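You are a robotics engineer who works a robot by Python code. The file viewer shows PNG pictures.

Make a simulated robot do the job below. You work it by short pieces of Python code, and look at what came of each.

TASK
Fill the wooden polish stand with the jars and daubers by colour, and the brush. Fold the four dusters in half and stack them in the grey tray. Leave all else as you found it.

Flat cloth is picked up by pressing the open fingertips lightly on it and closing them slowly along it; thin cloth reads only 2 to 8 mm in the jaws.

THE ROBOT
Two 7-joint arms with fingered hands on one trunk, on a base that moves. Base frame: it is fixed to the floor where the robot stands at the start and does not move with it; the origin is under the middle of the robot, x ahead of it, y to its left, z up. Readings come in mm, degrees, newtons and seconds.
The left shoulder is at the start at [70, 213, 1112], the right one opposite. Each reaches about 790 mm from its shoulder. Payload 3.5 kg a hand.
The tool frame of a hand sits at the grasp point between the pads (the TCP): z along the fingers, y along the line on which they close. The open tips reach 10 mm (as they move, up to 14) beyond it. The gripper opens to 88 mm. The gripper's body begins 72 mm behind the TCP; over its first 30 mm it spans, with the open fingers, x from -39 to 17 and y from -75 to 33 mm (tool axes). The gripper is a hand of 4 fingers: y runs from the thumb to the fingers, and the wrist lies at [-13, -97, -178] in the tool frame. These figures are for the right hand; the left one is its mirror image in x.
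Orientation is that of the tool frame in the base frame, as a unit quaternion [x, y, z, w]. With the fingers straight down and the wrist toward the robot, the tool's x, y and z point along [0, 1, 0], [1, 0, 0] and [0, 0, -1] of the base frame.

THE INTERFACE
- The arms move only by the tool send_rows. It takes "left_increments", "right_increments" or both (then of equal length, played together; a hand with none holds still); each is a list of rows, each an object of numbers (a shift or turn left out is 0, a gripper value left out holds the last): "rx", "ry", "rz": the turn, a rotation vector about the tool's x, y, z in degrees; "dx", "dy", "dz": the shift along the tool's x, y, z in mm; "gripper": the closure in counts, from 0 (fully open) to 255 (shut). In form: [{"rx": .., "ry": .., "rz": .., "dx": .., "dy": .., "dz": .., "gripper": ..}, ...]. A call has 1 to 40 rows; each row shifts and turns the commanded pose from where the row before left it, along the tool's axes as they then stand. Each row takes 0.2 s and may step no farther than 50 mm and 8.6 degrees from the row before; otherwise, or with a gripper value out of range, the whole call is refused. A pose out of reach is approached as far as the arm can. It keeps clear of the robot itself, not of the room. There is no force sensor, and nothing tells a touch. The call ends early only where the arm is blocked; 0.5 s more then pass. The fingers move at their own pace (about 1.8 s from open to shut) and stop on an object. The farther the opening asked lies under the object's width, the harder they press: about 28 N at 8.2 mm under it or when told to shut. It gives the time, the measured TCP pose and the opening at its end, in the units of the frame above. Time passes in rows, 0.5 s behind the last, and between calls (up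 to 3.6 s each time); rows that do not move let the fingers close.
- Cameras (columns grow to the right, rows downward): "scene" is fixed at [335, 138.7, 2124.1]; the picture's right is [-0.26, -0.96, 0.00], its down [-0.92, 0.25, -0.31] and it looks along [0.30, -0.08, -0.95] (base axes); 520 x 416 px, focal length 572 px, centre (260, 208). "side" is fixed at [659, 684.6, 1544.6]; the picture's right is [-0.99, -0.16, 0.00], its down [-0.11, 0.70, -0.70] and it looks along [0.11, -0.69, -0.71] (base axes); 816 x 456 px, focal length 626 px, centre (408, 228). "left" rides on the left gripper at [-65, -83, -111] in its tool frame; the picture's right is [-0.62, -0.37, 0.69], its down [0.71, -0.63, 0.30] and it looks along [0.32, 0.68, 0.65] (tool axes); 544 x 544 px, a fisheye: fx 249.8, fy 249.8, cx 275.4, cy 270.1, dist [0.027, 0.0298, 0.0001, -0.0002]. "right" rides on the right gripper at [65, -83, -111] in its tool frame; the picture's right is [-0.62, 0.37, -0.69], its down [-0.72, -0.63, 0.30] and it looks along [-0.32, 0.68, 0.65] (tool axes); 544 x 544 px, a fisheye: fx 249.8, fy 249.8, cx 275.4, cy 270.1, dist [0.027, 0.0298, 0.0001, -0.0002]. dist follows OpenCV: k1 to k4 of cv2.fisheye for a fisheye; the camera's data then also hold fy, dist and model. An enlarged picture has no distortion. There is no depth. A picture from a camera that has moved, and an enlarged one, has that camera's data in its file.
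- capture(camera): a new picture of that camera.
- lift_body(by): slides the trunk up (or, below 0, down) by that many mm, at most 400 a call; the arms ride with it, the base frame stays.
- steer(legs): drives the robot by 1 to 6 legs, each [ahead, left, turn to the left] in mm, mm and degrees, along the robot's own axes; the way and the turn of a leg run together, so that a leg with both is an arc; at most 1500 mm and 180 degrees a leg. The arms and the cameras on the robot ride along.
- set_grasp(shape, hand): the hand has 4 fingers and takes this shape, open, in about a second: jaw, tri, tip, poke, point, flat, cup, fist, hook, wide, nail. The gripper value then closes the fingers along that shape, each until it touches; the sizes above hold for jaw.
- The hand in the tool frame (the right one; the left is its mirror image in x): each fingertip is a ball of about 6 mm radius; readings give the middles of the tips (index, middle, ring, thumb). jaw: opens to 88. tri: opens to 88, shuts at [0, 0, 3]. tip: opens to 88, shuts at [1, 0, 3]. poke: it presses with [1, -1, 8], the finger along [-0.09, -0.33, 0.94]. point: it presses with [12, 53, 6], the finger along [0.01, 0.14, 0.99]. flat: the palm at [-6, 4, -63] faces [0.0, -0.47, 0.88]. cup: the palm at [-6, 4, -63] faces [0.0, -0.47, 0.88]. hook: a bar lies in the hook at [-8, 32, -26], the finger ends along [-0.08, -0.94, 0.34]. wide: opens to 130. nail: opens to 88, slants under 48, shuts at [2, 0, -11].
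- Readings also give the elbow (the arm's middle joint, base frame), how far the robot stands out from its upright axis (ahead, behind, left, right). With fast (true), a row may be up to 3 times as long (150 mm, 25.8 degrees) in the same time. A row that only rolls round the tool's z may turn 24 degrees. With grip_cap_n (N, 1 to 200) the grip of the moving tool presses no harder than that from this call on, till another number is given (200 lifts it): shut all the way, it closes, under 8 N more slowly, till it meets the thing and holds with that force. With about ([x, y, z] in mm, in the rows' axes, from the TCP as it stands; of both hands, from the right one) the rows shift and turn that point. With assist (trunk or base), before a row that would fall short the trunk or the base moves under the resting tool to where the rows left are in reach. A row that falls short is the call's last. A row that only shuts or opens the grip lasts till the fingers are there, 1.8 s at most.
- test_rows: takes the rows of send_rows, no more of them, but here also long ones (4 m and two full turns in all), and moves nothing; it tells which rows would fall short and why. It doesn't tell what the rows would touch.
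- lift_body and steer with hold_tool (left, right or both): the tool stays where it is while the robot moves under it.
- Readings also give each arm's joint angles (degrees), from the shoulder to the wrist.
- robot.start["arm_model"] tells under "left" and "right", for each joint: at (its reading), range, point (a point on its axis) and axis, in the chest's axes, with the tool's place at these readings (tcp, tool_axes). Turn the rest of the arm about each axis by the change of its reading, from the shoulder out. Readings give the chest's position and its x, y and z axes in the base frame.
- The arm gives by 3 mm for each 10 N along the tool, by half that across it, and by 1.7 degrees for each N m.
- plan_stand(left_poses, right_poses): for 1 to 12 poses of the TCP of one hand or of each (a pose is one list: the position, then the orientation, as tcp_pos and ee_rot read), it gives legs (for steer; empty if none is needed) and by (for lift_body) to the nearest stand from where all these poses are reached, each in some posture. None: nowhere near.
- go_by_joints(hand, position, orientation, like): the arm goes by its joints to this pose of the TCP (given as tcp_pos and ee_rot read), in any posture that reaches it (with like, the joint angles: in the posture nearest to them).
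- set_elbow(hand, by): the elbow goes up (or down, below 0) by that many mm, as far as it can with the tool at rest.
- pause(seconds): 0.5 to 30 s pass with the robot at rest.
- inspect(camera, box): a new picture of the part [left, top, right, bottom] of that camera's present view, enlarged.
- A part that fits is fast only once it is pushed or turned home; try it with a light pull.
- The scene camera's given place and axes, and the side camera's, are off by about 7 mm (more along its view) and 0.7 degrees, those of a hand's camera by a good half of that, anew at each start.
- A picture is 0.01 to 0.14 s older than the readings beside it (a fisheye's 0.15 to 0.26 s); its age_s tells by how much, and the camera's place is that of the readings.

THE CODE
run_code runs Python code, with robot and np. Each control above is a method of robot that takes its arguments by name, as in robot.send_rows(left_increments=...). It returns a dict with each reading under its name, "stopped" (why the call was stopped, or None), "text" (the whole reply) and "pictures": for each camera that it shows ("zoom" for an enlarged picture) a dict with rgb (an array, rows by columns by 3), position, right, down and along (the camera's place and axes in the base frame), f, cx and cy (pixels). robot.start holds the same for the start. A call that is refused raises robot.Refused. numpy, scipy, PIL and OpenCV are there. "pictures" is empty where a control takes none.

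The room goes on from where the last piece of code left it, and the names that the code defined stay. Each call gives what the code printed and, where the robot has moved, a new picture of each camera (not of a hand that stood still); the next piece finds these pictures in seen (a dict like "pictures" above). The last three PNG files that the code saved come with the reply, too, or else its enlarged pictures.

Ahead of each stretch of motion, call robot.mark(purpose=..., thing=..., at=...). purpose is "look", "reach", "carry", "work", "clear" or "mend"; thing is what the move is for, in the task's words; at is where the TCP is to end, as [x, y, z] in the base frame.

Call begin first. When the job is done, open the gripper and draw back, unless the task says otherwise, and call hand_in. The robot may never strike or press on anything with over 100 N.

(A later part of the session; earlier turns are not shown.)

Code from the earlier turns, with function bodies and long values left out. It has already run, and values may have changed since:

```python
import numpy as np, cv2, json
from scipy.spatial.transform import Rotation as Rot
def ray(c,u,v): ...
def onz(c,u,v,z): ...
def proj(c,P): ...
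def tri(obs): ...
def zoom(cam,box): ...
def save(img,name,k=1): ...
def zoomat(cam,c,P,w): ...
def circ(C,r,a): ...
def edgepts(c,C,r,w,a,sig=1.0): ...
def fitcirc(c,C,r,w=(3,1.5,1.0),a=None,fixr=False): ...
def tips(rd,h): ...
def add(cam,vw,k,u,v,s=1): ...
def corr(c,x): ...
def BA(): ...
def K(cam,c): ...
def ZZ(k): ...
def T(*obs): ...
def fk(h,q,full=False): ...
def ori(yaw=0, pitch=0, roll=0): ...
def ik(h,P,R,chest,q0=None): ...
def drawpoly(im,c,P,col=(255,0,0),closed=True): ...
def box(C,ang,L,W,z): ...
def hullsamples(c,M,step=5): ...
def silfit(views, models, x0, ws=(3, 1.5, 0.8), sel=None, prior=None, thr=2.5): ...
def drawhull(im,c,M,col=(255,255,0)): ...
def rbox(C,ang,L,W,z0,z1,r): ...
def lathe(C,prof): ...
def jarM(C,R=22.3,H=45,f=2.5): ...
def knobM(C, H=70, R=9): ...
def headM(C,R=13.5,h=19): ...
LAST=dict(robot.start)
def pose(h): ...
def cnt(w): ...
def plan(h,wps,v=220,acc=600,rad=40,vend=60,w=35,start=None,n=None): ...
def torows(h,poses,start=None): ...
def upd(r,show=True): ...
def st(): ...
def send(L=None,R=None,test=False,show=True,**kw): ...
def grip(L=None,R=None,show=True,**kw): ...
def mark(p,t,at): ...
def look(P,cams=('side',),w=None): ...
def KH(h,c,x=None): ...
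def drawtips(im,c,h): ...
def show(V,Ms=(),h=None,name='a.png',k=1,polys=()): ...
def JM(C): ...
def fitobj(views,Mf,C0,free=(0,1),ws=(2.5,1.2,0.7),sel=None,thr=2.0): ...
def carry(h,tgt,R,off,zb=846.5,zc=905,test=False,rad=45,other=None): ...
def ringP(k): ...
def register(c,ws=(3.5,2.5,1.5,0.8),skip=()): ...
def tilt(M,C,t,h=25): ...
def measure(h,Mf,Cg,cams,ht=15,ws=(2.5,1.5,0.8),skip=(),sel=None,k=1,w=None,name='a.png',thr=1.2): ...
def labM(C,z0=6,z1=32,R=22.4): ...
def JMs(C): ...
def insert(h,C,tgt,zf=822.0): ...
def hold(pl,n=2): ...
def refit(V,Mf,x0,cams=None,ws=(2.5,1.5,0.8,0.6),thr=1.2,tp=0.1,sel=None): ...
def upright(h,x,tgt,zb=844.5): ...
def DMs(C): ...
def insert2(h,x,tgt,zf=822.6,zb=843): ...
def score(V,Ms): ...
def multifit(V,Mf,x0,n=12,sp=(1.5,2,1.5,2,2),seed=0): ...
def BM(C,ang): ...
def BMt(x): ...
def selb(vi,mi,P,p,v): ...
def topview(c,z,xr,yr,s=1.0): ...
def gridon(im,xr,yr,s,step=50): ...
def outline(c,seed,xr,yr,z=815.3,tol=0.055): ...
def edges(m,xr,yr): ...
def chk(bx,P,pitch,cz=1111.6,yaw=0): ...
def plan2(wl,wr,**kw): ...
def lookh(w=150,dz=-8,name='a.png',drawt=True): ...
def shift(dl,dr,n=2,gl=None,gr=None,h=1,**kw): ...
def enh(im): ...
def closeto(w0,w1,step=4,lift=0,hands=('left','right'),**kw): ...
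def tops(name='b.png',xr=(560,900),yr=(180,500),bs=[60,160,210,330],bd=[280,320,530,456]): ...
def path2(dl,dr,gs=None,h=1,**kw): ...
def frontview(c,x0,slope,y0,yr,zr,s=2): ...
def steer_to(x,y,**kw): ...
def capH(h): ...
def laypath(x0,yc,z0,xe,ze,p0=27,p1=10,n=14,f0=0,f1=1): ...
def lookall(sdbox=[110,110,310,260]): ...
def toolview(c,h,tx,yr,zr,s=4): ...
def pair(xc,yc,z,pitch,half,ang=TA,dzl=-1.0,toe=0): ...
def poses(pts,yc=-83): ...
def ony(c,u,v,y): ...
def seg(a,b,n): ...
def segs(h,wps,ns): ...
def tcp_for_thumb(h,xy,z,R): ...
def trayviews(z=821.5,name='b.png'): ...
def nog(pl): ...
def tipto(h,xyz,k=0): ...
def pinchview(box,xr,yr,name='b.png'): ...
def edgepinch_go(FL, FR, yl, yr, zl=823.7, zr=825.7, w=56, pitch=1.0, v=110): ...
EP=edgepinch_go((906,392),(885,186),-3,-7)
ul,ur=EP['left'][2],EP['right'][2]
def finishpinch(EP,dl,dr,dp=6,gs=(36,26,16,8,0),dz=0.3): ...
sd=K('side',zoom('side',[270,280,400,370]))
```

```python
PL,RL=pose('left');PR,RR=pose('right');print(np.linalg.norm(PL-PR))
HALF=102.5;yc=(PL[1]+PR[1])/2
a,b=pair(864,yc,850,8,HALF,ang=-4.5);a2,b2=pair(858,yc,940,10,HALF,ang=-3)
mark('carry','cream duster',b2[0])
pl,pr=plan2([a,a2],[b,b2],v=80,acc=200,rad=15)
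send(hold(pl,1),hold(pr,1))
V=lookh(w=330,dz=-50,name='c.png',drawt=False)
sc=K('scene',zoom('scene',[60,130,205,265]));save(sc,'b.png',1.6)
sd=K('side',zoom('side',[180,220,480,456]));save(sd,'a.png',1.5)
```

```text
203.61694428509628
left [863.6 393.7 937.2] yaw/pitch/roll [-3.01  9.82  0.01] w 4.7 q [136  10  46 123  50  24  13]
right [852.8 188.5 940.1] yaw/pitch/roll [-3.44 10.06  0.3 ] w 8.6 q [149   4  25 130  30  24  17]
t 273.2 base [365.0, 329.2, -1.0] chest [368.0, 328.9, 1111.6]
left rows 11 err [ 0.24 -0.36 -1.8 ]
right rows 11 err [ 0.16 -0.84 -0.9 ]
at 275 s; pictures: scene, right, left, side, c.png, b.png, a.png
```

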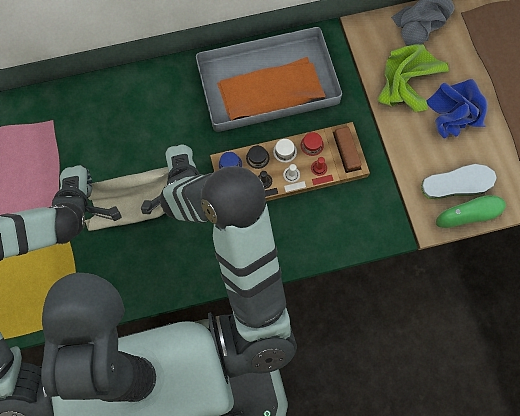

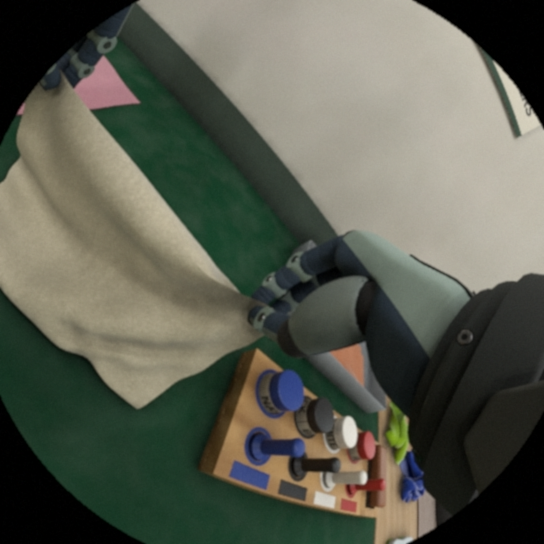

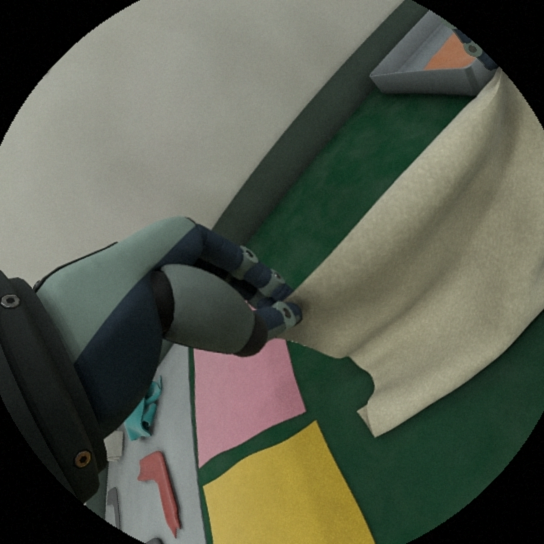

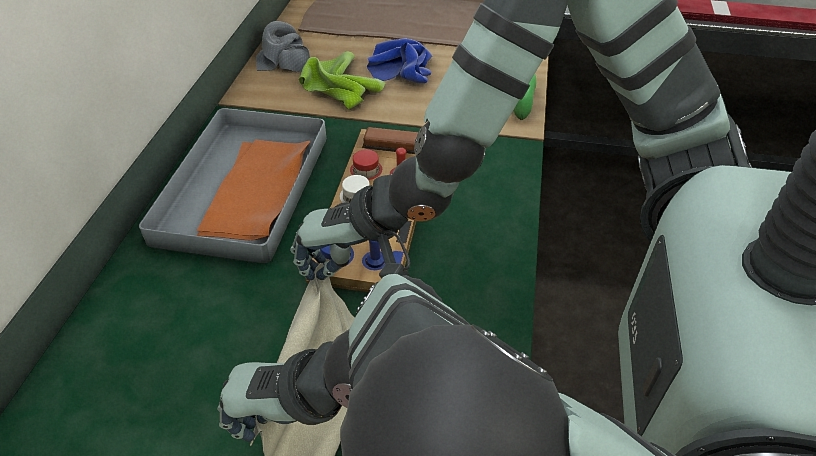

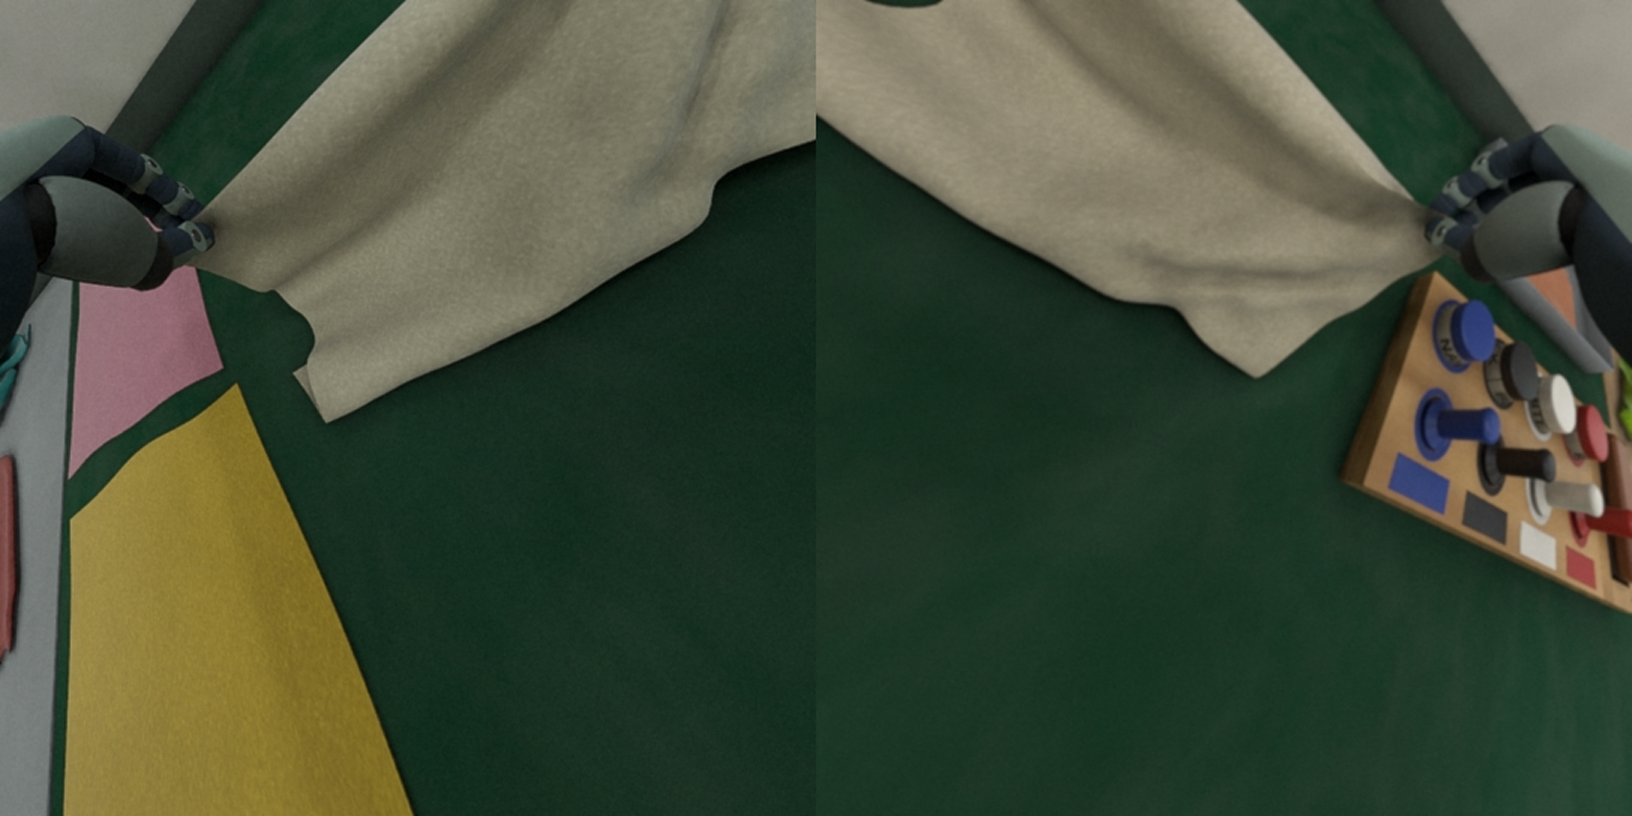

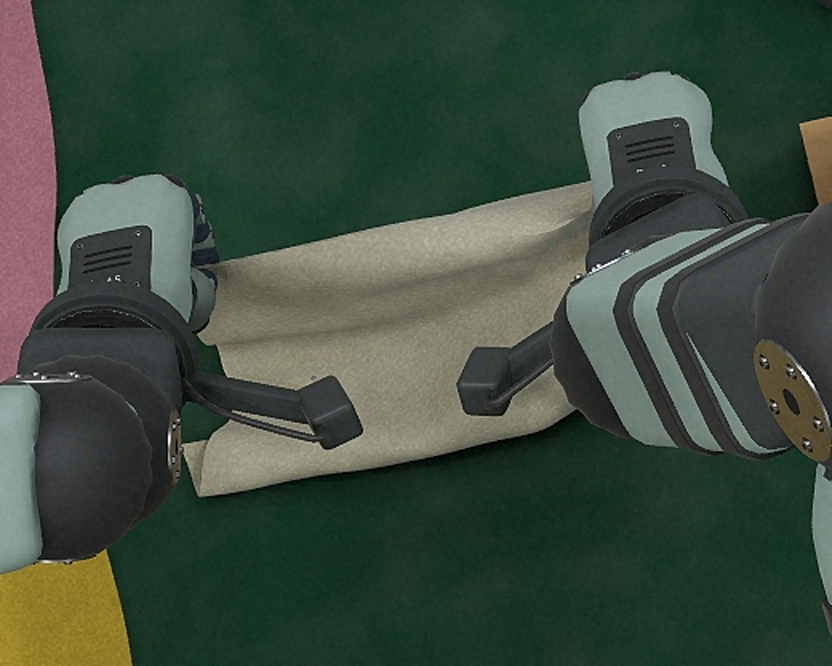

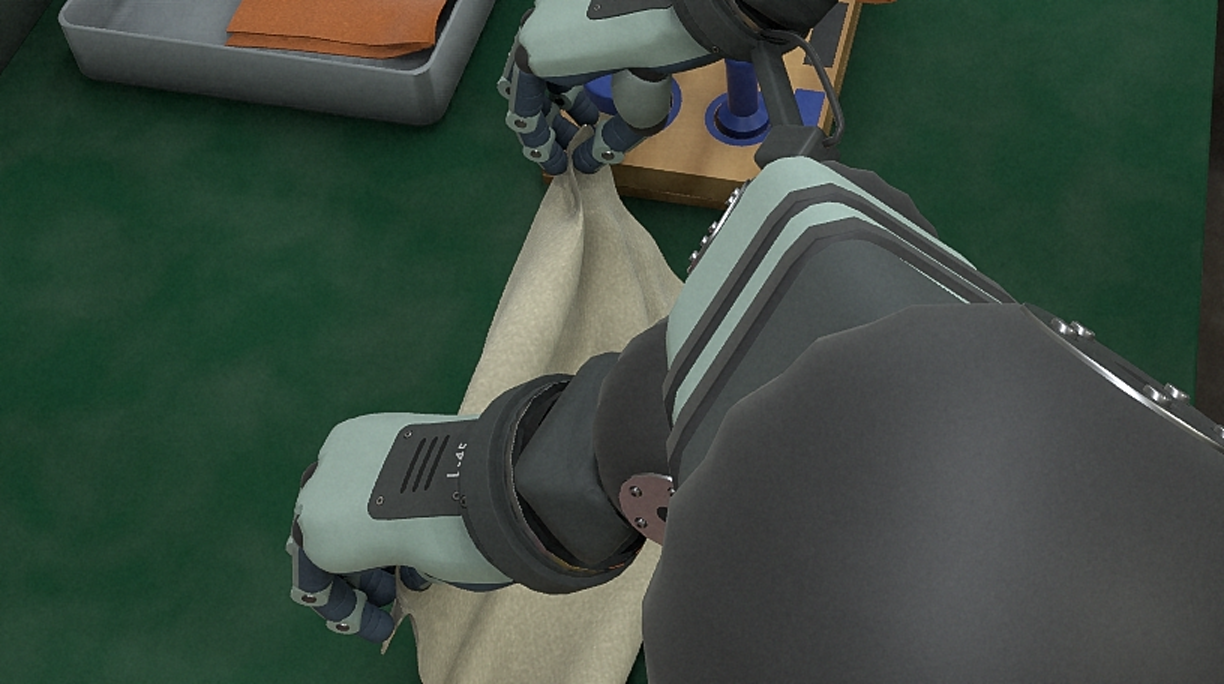

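```python
a,b=pair(862,yc,1030,14,HALF,ang=-2);a2,b2=pair(930,yc+10,1095,22,HALF);a3,b3=pair(1060,yc+30,1115,28,HALF)
mark('carry','cream duster',b3[0])
pl,pr=plan2([a,a2,a3],[b,b2,b3],v=130,acc=200,rad=40,w=25)
send(pl,pr,test=True)
send(hold(pl,2),hold(pr,2))
V=lookh(w=380,dz=-110,name='c.png',drawt=False)
sc=K('scene',zoom('scene',[10,40,185,200]));save(sc,'b.png',1.6)
sd=K('side',zoom('side',[0,150,400,456]));save(sd,'a.png',1.5)
```

```text
every row is in reach
left fingertips at the last pose, as now bent (base frame): [[1072.0, 421.0, 1115.0], [1070.0, 433.0, 1115.0], [1066.0, 447.0, 1114.0], [1061.0, 423.0, 1113.0]]
right fingertips at the last pose, as now bent (base frame): [[1067.0, 226.0, 1118.0], [1066.0, 212.0, 1118.0], [1062.0, 198.0, 1119.0], [1055.0, 222.0, 1115.0]]
left [1062.3  423.6 1113.9] yaw/pitch/roll [-1.34 27.84 -0.  ] w 3.9 q [137  11  42  81  36  10 -18]
right [1057.2  221.2 1115.7] yaw/pitch/roll [-1.14 27.92 -0.14] w 5.7 q [144   0  24  82  24   4  -3]
t 278.7 base [365.0, 329.2, -1.0] chest [368.8, 329.1, 1112.1]
left rows 19 err [-0.03 -0.57 -0.1 ]
right rows 19 err [-0.47  1.97 -0.3 ]
at 279 s; pictures: scene, right, left, side, c.png, b.png, a.png
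```

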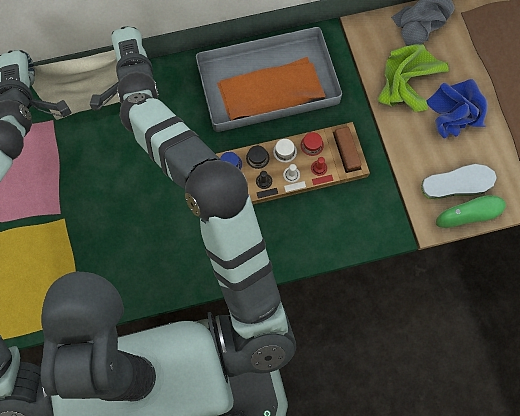

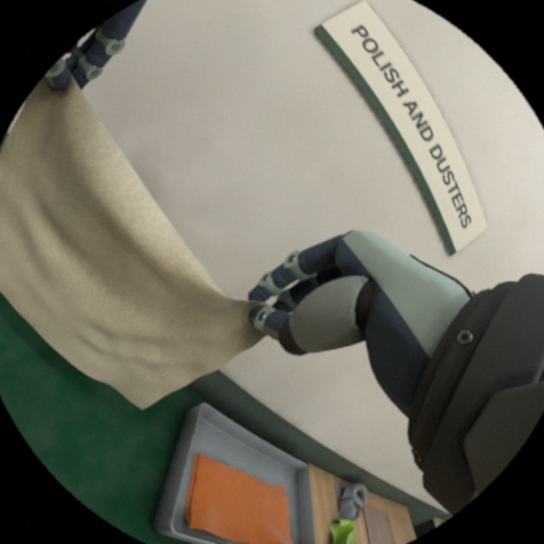

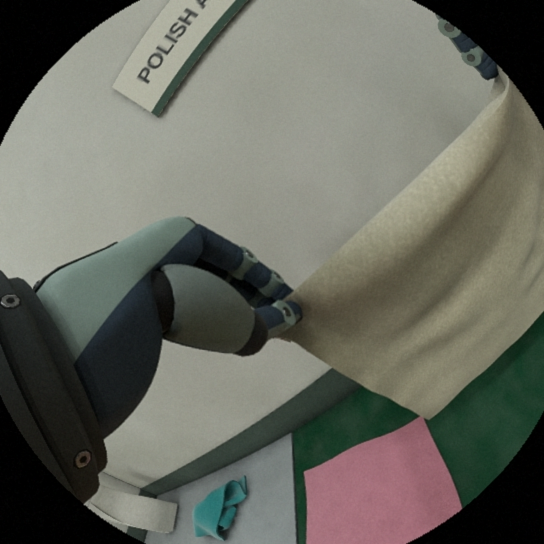

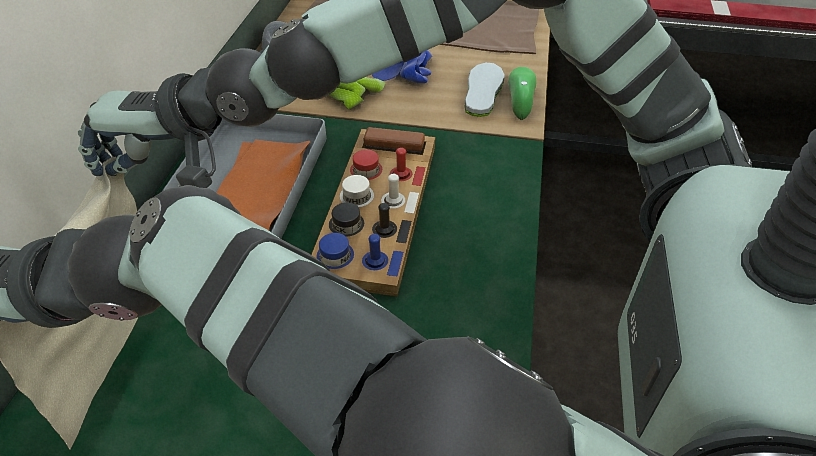

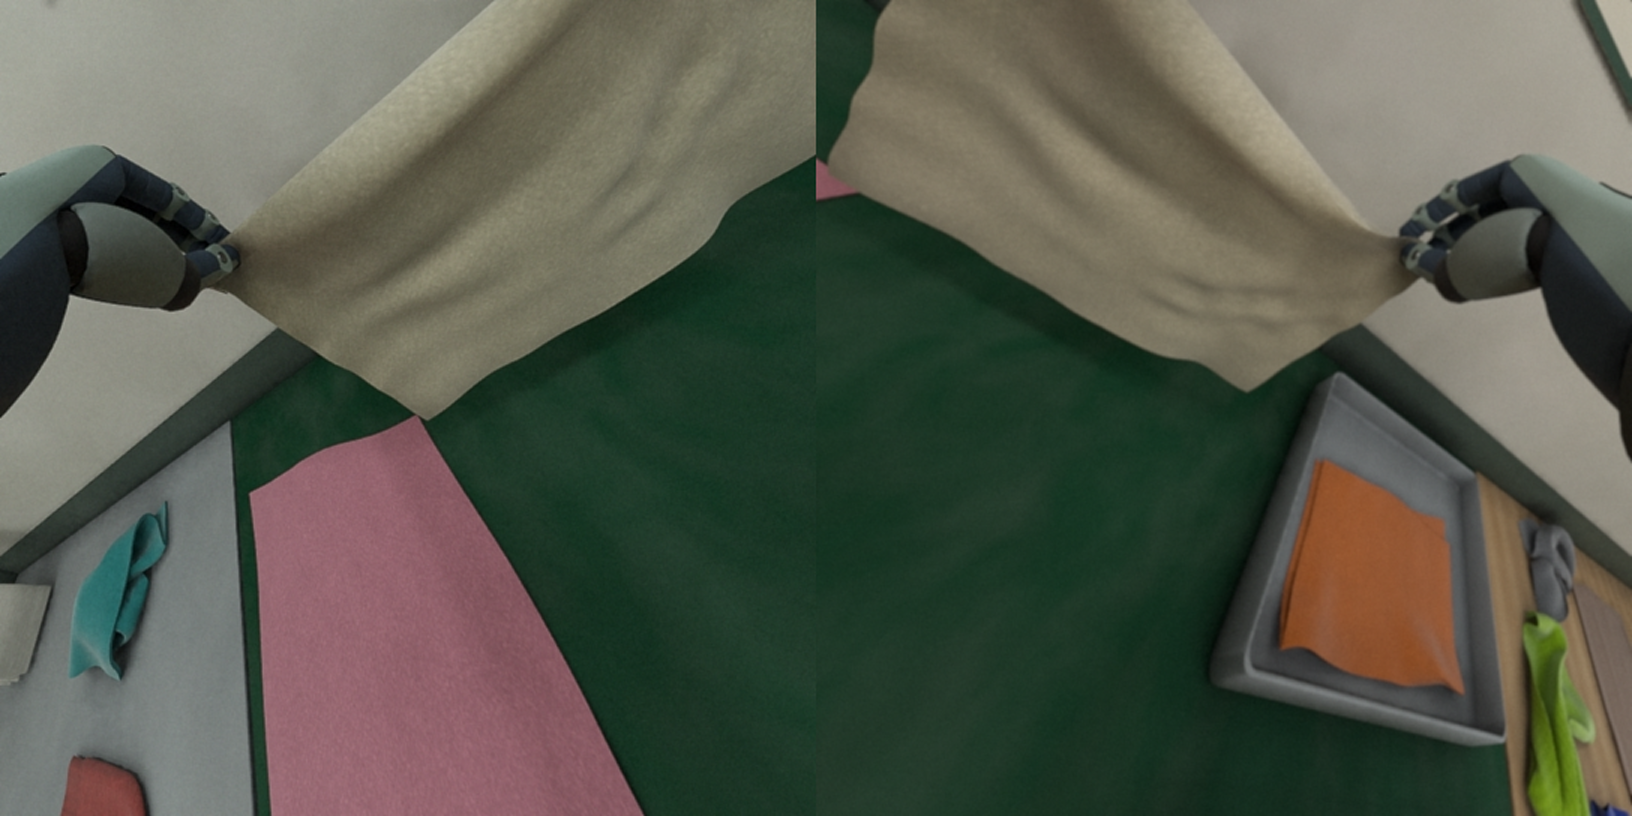

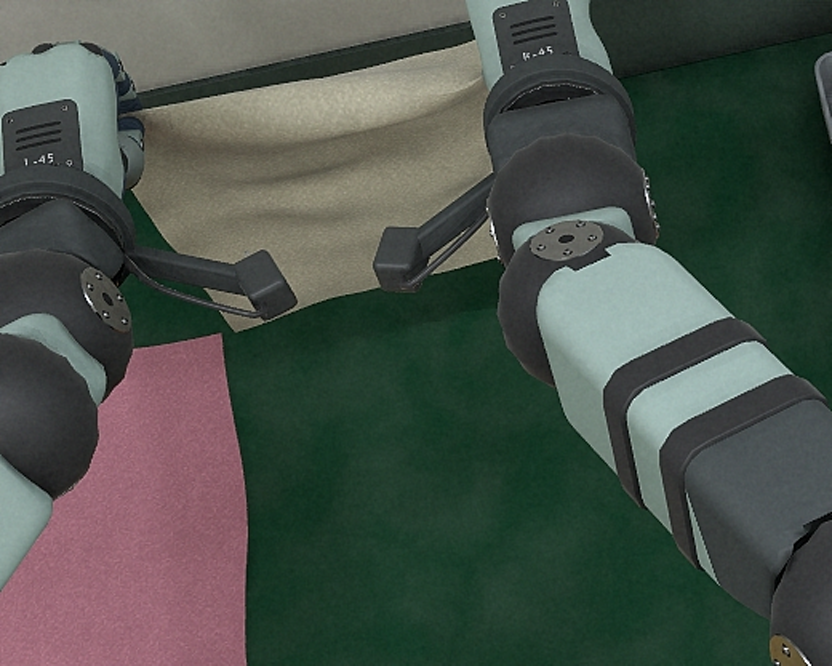

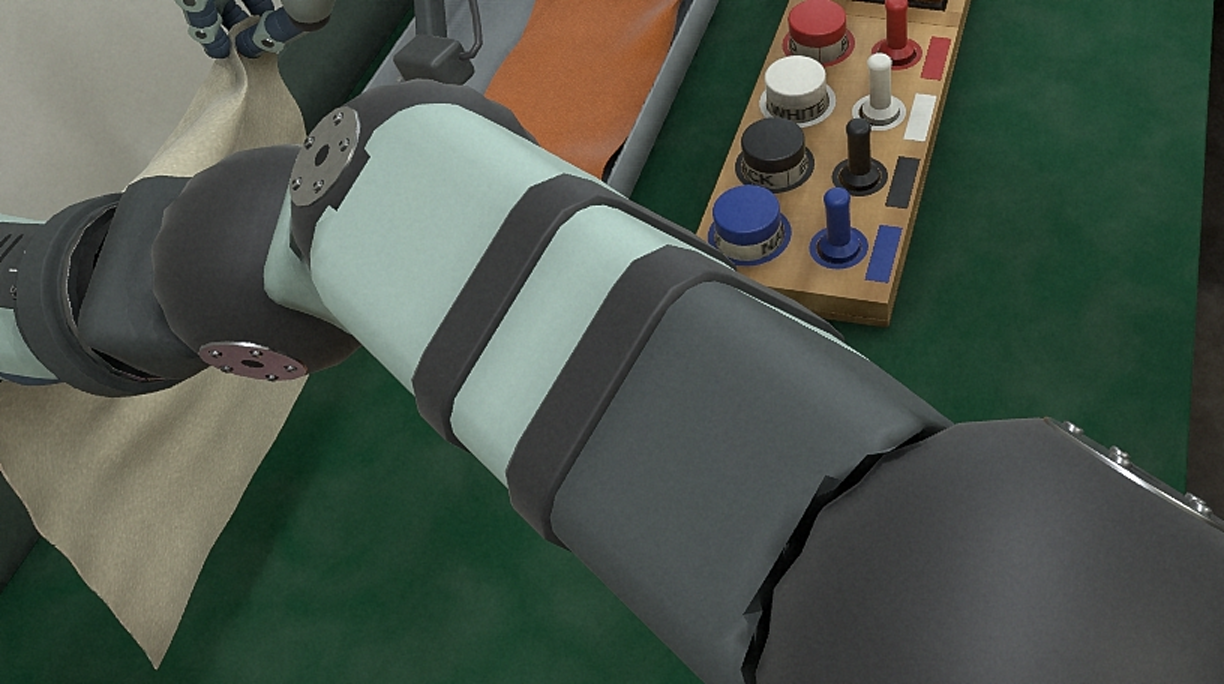

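```python
cl,cr=capH('left'),capH('right')
print('L',tri([(sd,157/1.5,668/1.5),(sc,235/1.6,332/1.6),(V['left'],428/1.5,419/1.5)]))
zl2=KH('left',zoom('left',[420,20,544,200]));zr2=KH('right',zoom('right',[0,20,130,200]))
save(np.hstack([zl2['rgb'],zr2['rgb']]),'a.png',1.5)
V2=lookh(w=110,dz=-4,name='c.png',drawt=False)
o,d=ray(V['right'],(1248-816)/1.5,392/1.5)
for y in (190,200,210): print(o+d*(y-o[1])/d[1])
print(LAST['left_fingertips'],LAST['right_fingertips'])
```

```text
L (array([1068.53,  441.51,  895.6 ]), [0.5, 1.9, 1.8])
[1073.25  190.    921.06]
[1058.35  200.    947.35]
[1043.46  210.    973.63]
[[-3.5, 9.8, 2.4], [9.2, 7.6, 2.1], [23.1, 3.3, 0.8], [-1.4, -2.1, 0.2]] [[8.3, 10.0, 3.0], [-9.5, 9.3, 1.7], [-22.7, 5.5, 0.2], [0.3, -1.3, 0.4]]
at 279 s; pictures: a.png, c.png
```

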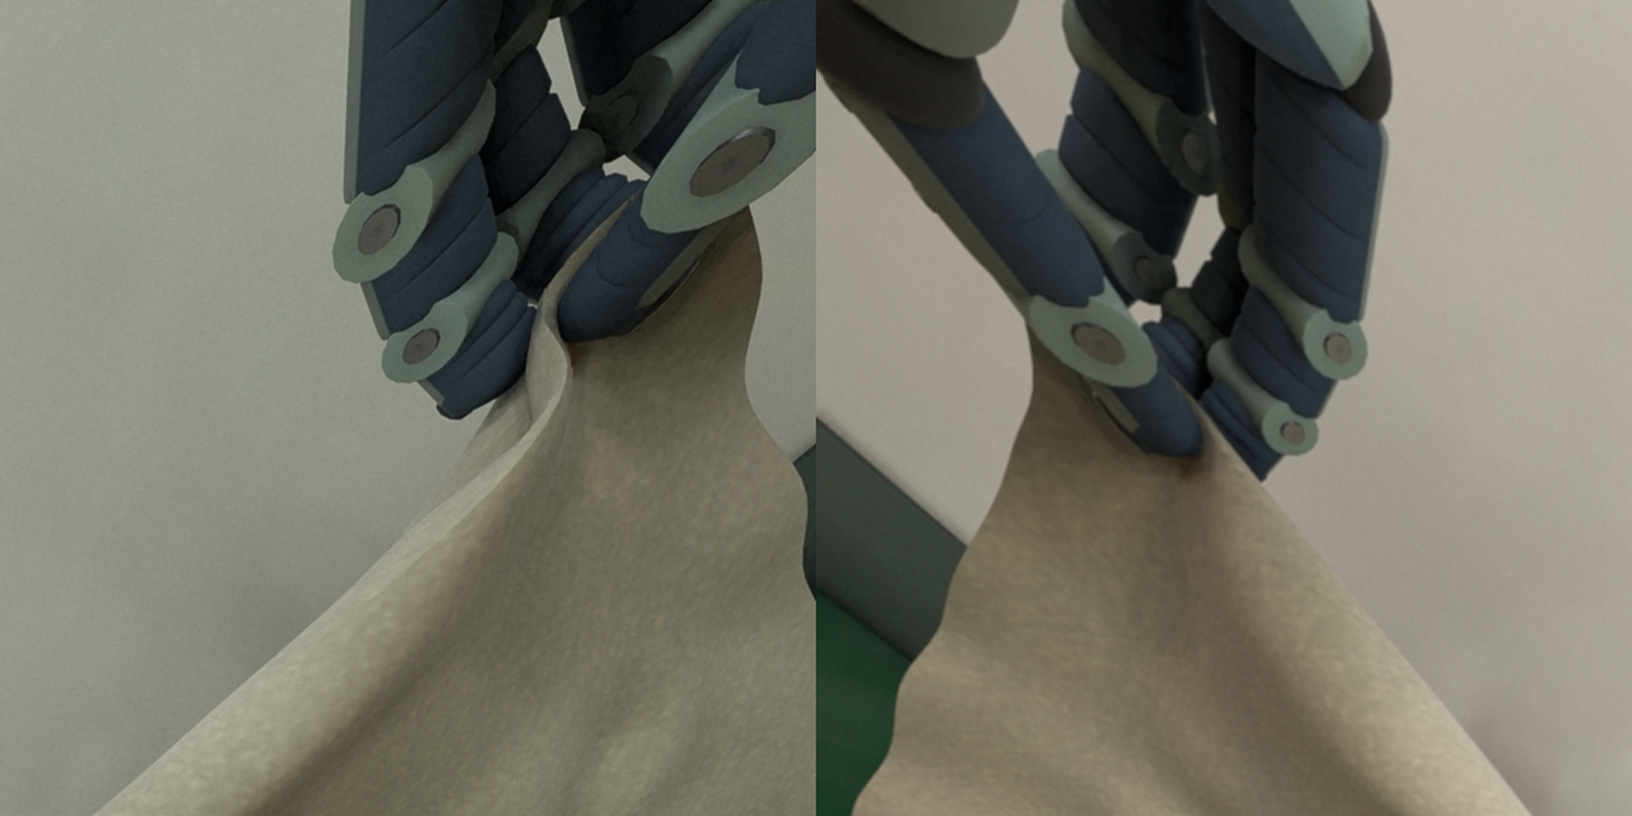

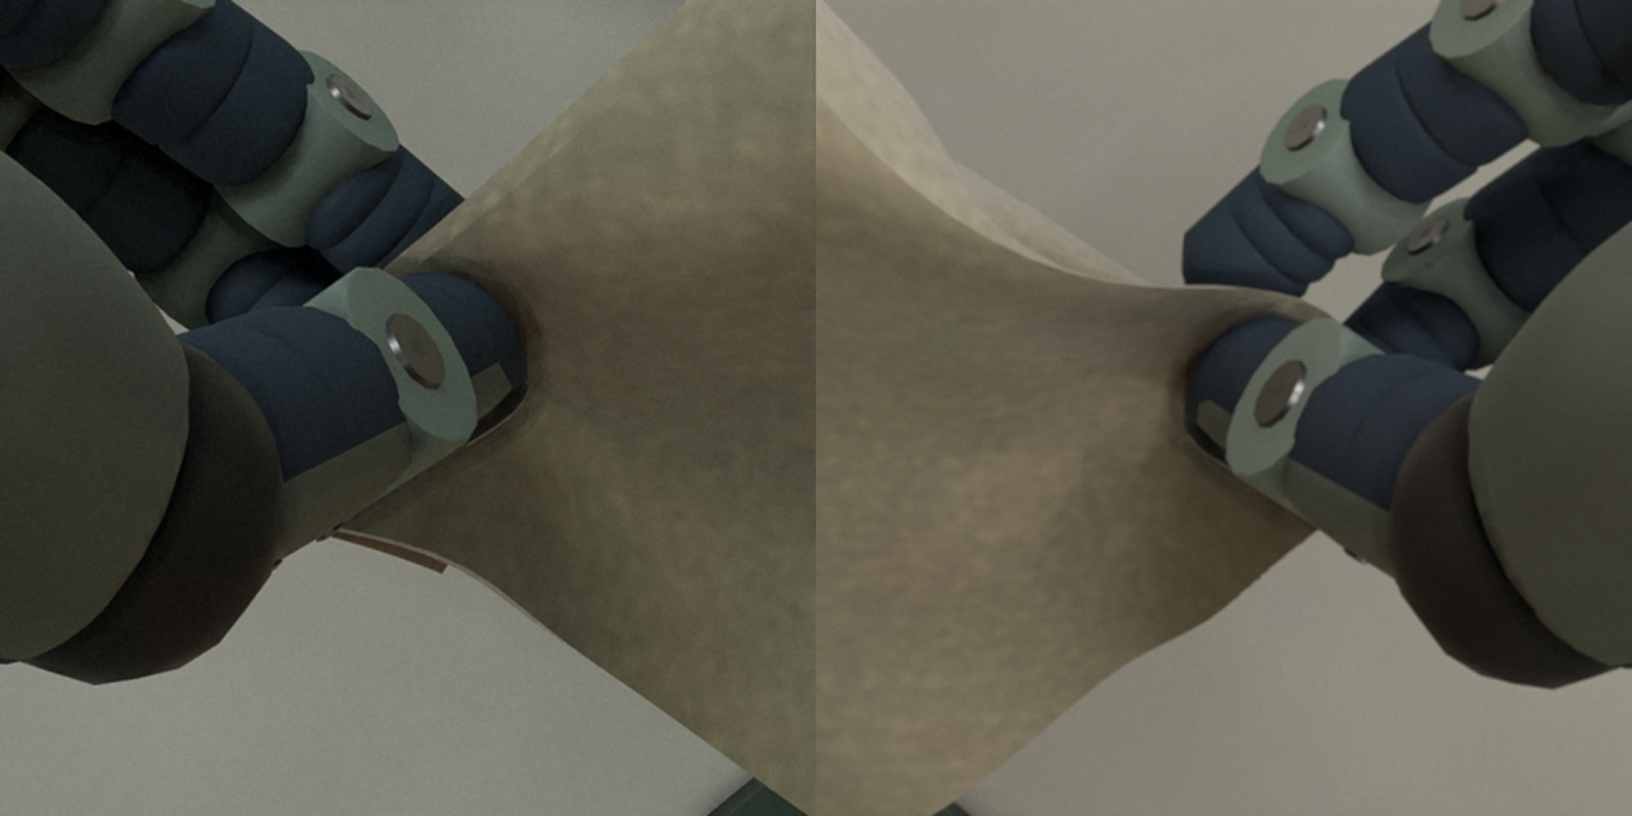

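```python
HALF=98.5
bx,by,bh=LAST['robot x, y, heading']
a,b=pair(1150,by-7,1092,28,HALF,ang=-2.0,dzl=16)
pl,pr=plan2([a],[b],v=90,acc=150,w=25)
mark('carry','cream duster',[1145,-182,1076])
send(pl,pr,test=True)
send(pl,pr)
steer_to(362,-80)
sd=K('side',zoom('side',[20,0,360,270]));save(sd,'a.png',1.5)
sc=K('scene',zoom('scene',[170,0,350,135]));save(sc,'b.png',1.8)
V=lookh(w=380,dz=-130,name='c.png',drawt=False)
```

```text
every row is in reach
left fingertips at the last pose, as now bent (base frame): [[1163.0, 418.0, 1110.0], [1161.0, 430.0, 1110.0], [1157.0, 444.0, 1109.0], [1152.0, 420.0, 1107.0]]
right fingertips at the last pose, as now bent (base frame): [[1157.0, 232.0, 1079.0], [1155.0, 214.0, 1079.0], [1150.0, 201.0, 1079.0], [1146.0, 225.0, 1076.0]]
left [1153.9  421.6 1108. ] yaw/pitch/roll [-1.69 28.17 -0.24] w 3.9 q [121   0  37  44  29  -5 -26]
right [1146.9  224.6 1076.1] yaw/pitch/roll [-1.49 28.25 -0.38] w 5.7 q [122  -7  20  49  21  -5  -8]
t 282.1 base [365.0, 329.2, -1.0] chest [369.8, 329.1, 1112.3]
left rows 10 err [0.46 0.96 0.  ]
right rows 10 err [0.34 0.84 0.1 ]
left [1151.2   14.  1107.9] yaw/pitch/roll [-1.81 28.25  0.2 ] w 3.9 q [121   0  37  44  29  -5 -26]
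right [1144.9 -182.9 1076. ] yaw/pitch/roll [-1.51 28.15  0.05] w 5.7 q [123  -6  20  50  21  -5  -7]
t 285.2 base [362.0, -79.1, -0.6] chest [367.5, -80.4, 1112.4]
at 286 s; pictures: scene, right, left, side, a.png, b.png, c.png
```

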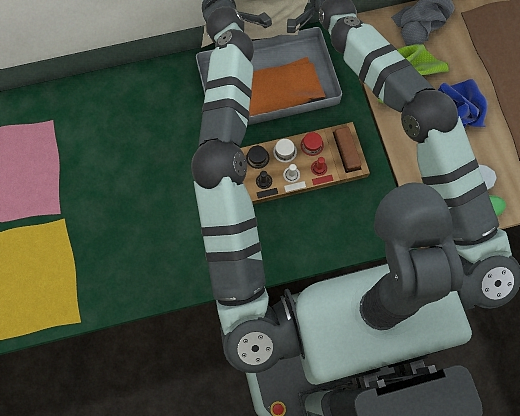

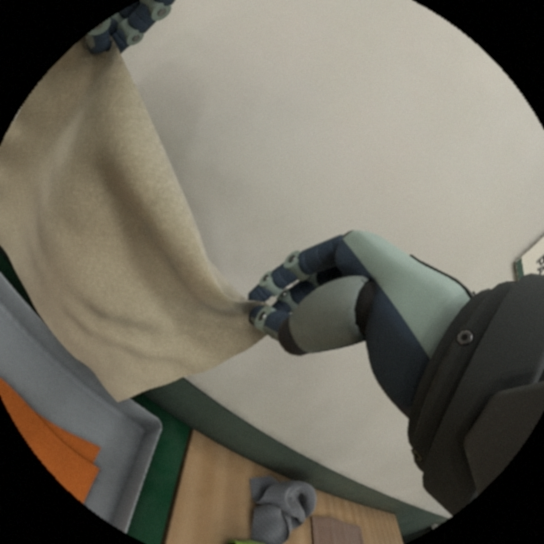

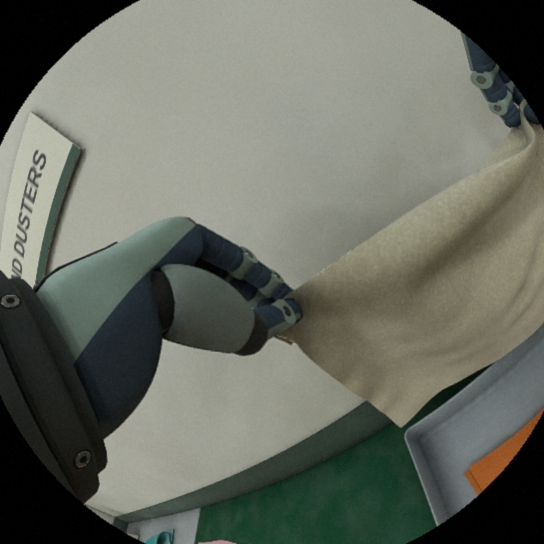

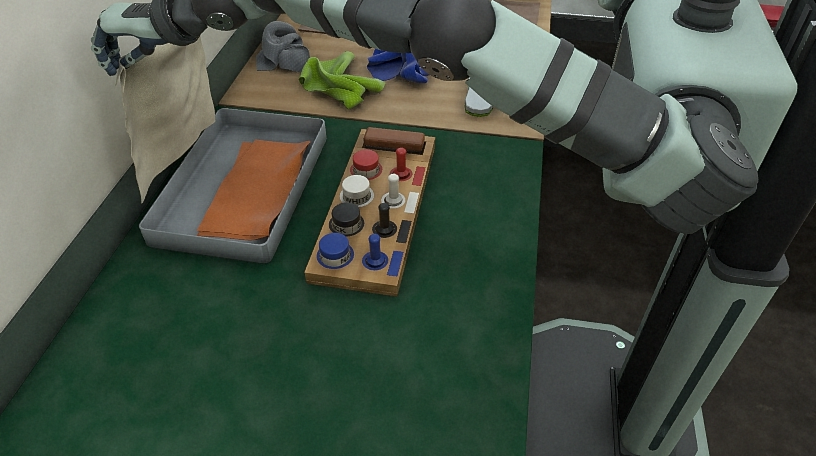

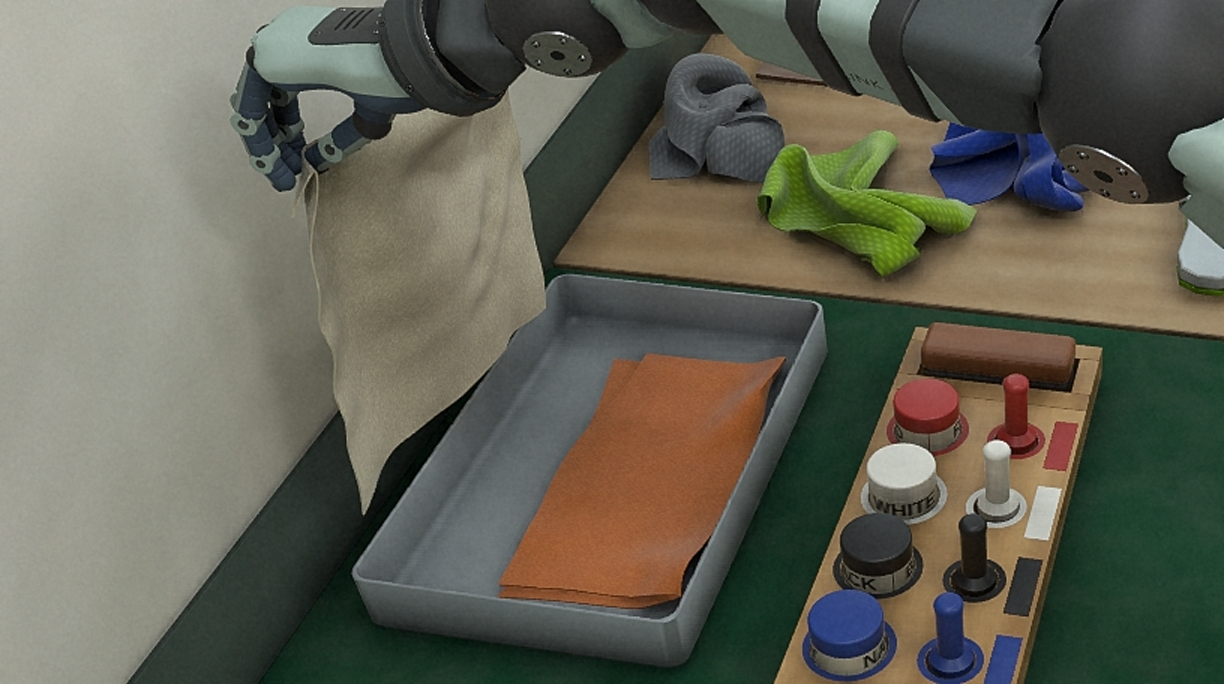

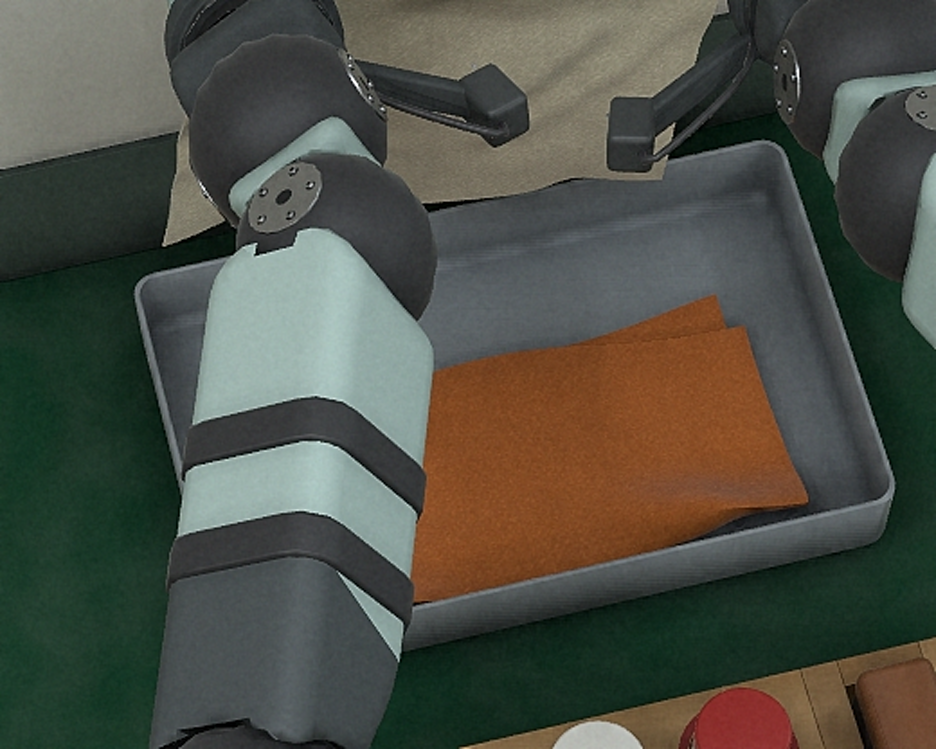

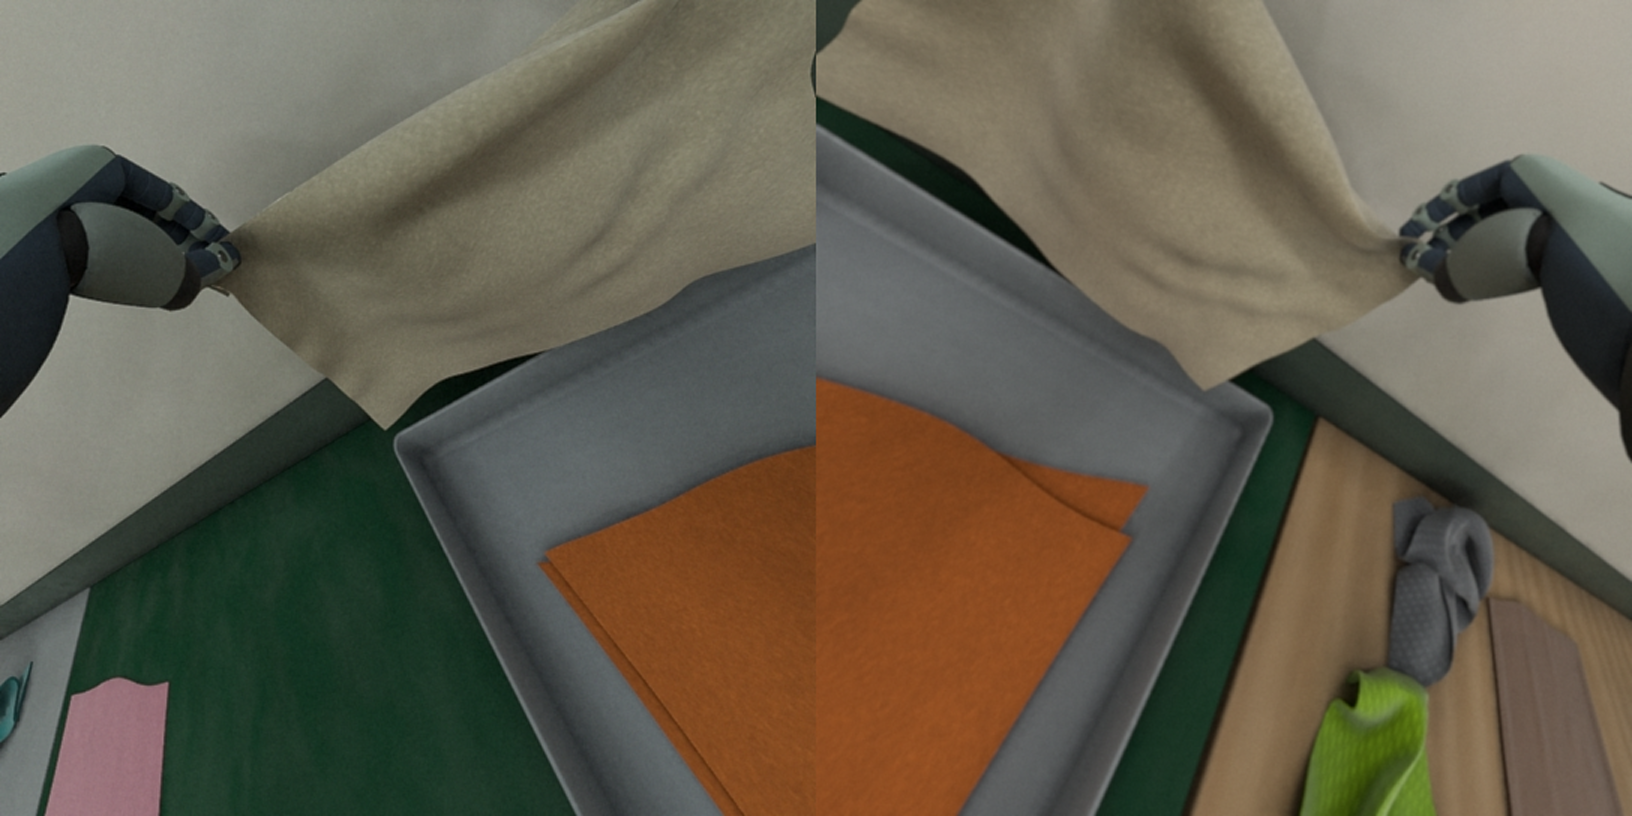

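```python
print('L',tri([(sd,364/1.5,516/1.5),(sc,163/1.8,246/1.8),(V['left'],386/1.5,429/1.5)]))
print('R',tri([(sd,546/1.5,309/1.5),(sc,664/1.8,180/1.8),(V['right'],(1204-816)/1.5,391/1.5)]))
# hem points from side x scene (epipolar match)
def curve_tri(c1,pts1,c2,poly2):
    poly=np.array(poly2,float);t=np.linspace(0,len(poly)-1,400);Q=np.c_[np.interp(t,np.arange(len(poly)),poly[:,0]),np.interp(t,np.arange(len(poly)),poly[:,1])]
    out=[]
    for u,v in pts1:
        best=min((tri([(c1,u,v),(c2,q[0],q[1])]) for q in Q),key=lambda r:r[1][0]);out.append(best)
    return out
for r in curve_tri(sd,np.array([(385,460),(410,435),(450,405),(480,378),(510,338)])/1.5,V['left'],np.array([(386,429),(440,383),(540,353),(600,330),(660,305),(690,282),(760,262),(815,244)])/1.5): print(r)
```

```text
L (array([1166.  ,   63.54,  896.28]), [1.0, 2.4, 1.4])
R (array([1153.32, -184.23,  873.34]), [1.0, 2.5, 2.4])
(array([1147.58,   48.81,  930.2 ]), [0.3, 0.3])
(array([1165.19,   -4.97,  902.47]), [0.1, 0.1])
(array([1159.37,  -46.75,  893.83]), [0.1, 0.1])
(array([1155.8 ,  -83.37,  887.98]), [0.0, 0.0])
(array([1152.6 , -127.47,  888.84]), [0.0, 0.0])
at 286 s; pictures: none, as the robot has not moved
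```

```python
HALF=99
def poses(pts,yc=-84,ang=-0.5):
    L=[];R=[]
    for x,z,p,d in pts:
        a,b=pair(x,yc,z,p,HALF,ang=ang,dzl=d);L.append(a);R.append(b)
    return L,R
L,R=poses([(1143,1048,28,7),(1131,1030,28,7),(1096,1016,27,7),(1072,993,26,7)])
pl,pr=plan2(L,R,v=90,acc=250,rad=12,w=25)
mark('carry','cream duster',R[-1][0])
send(hold(pl,1),hold(pr,1))
def lk(box=[60,40,340,270]):
    sd=K('side',zoom('side',box));save(sd,'a.png',1.5)
    sc=K('scene',zoom('scene',[180,0,350,135]));save(sc,'b.png',1.8)
    cl,cr=capH('left'),capH('right');save(np.hstack([cl['rgb'],cr['rgb']]),'c.png',1.5);return sd,sc,cl,cr
sd,sc,cl,cr=lk()
```

```text
left [1071.9   15.7  999.7] yaw/pitch/roll [-0.57 26.17 -0.03] w 3.9 q [125   9  37  82  30  20 -15]
right [1070.2 -182.1  986.2] yaw/pitch/roll [-0.75 26.32  0.01] w 5.5 q [129  -3  22  81  22  17   0]
t 289.2 base [362.0, -79.2, -0.6] chest [367.0, -79.7, 1112.3]
left rows 12 err [-0.96  0.7  -0.3 ]
right rows 12 err [-0.94  0.9   0.2 ]
at 289 s; pictures: scene, right, left, side, a.png, b.png, c.png
```

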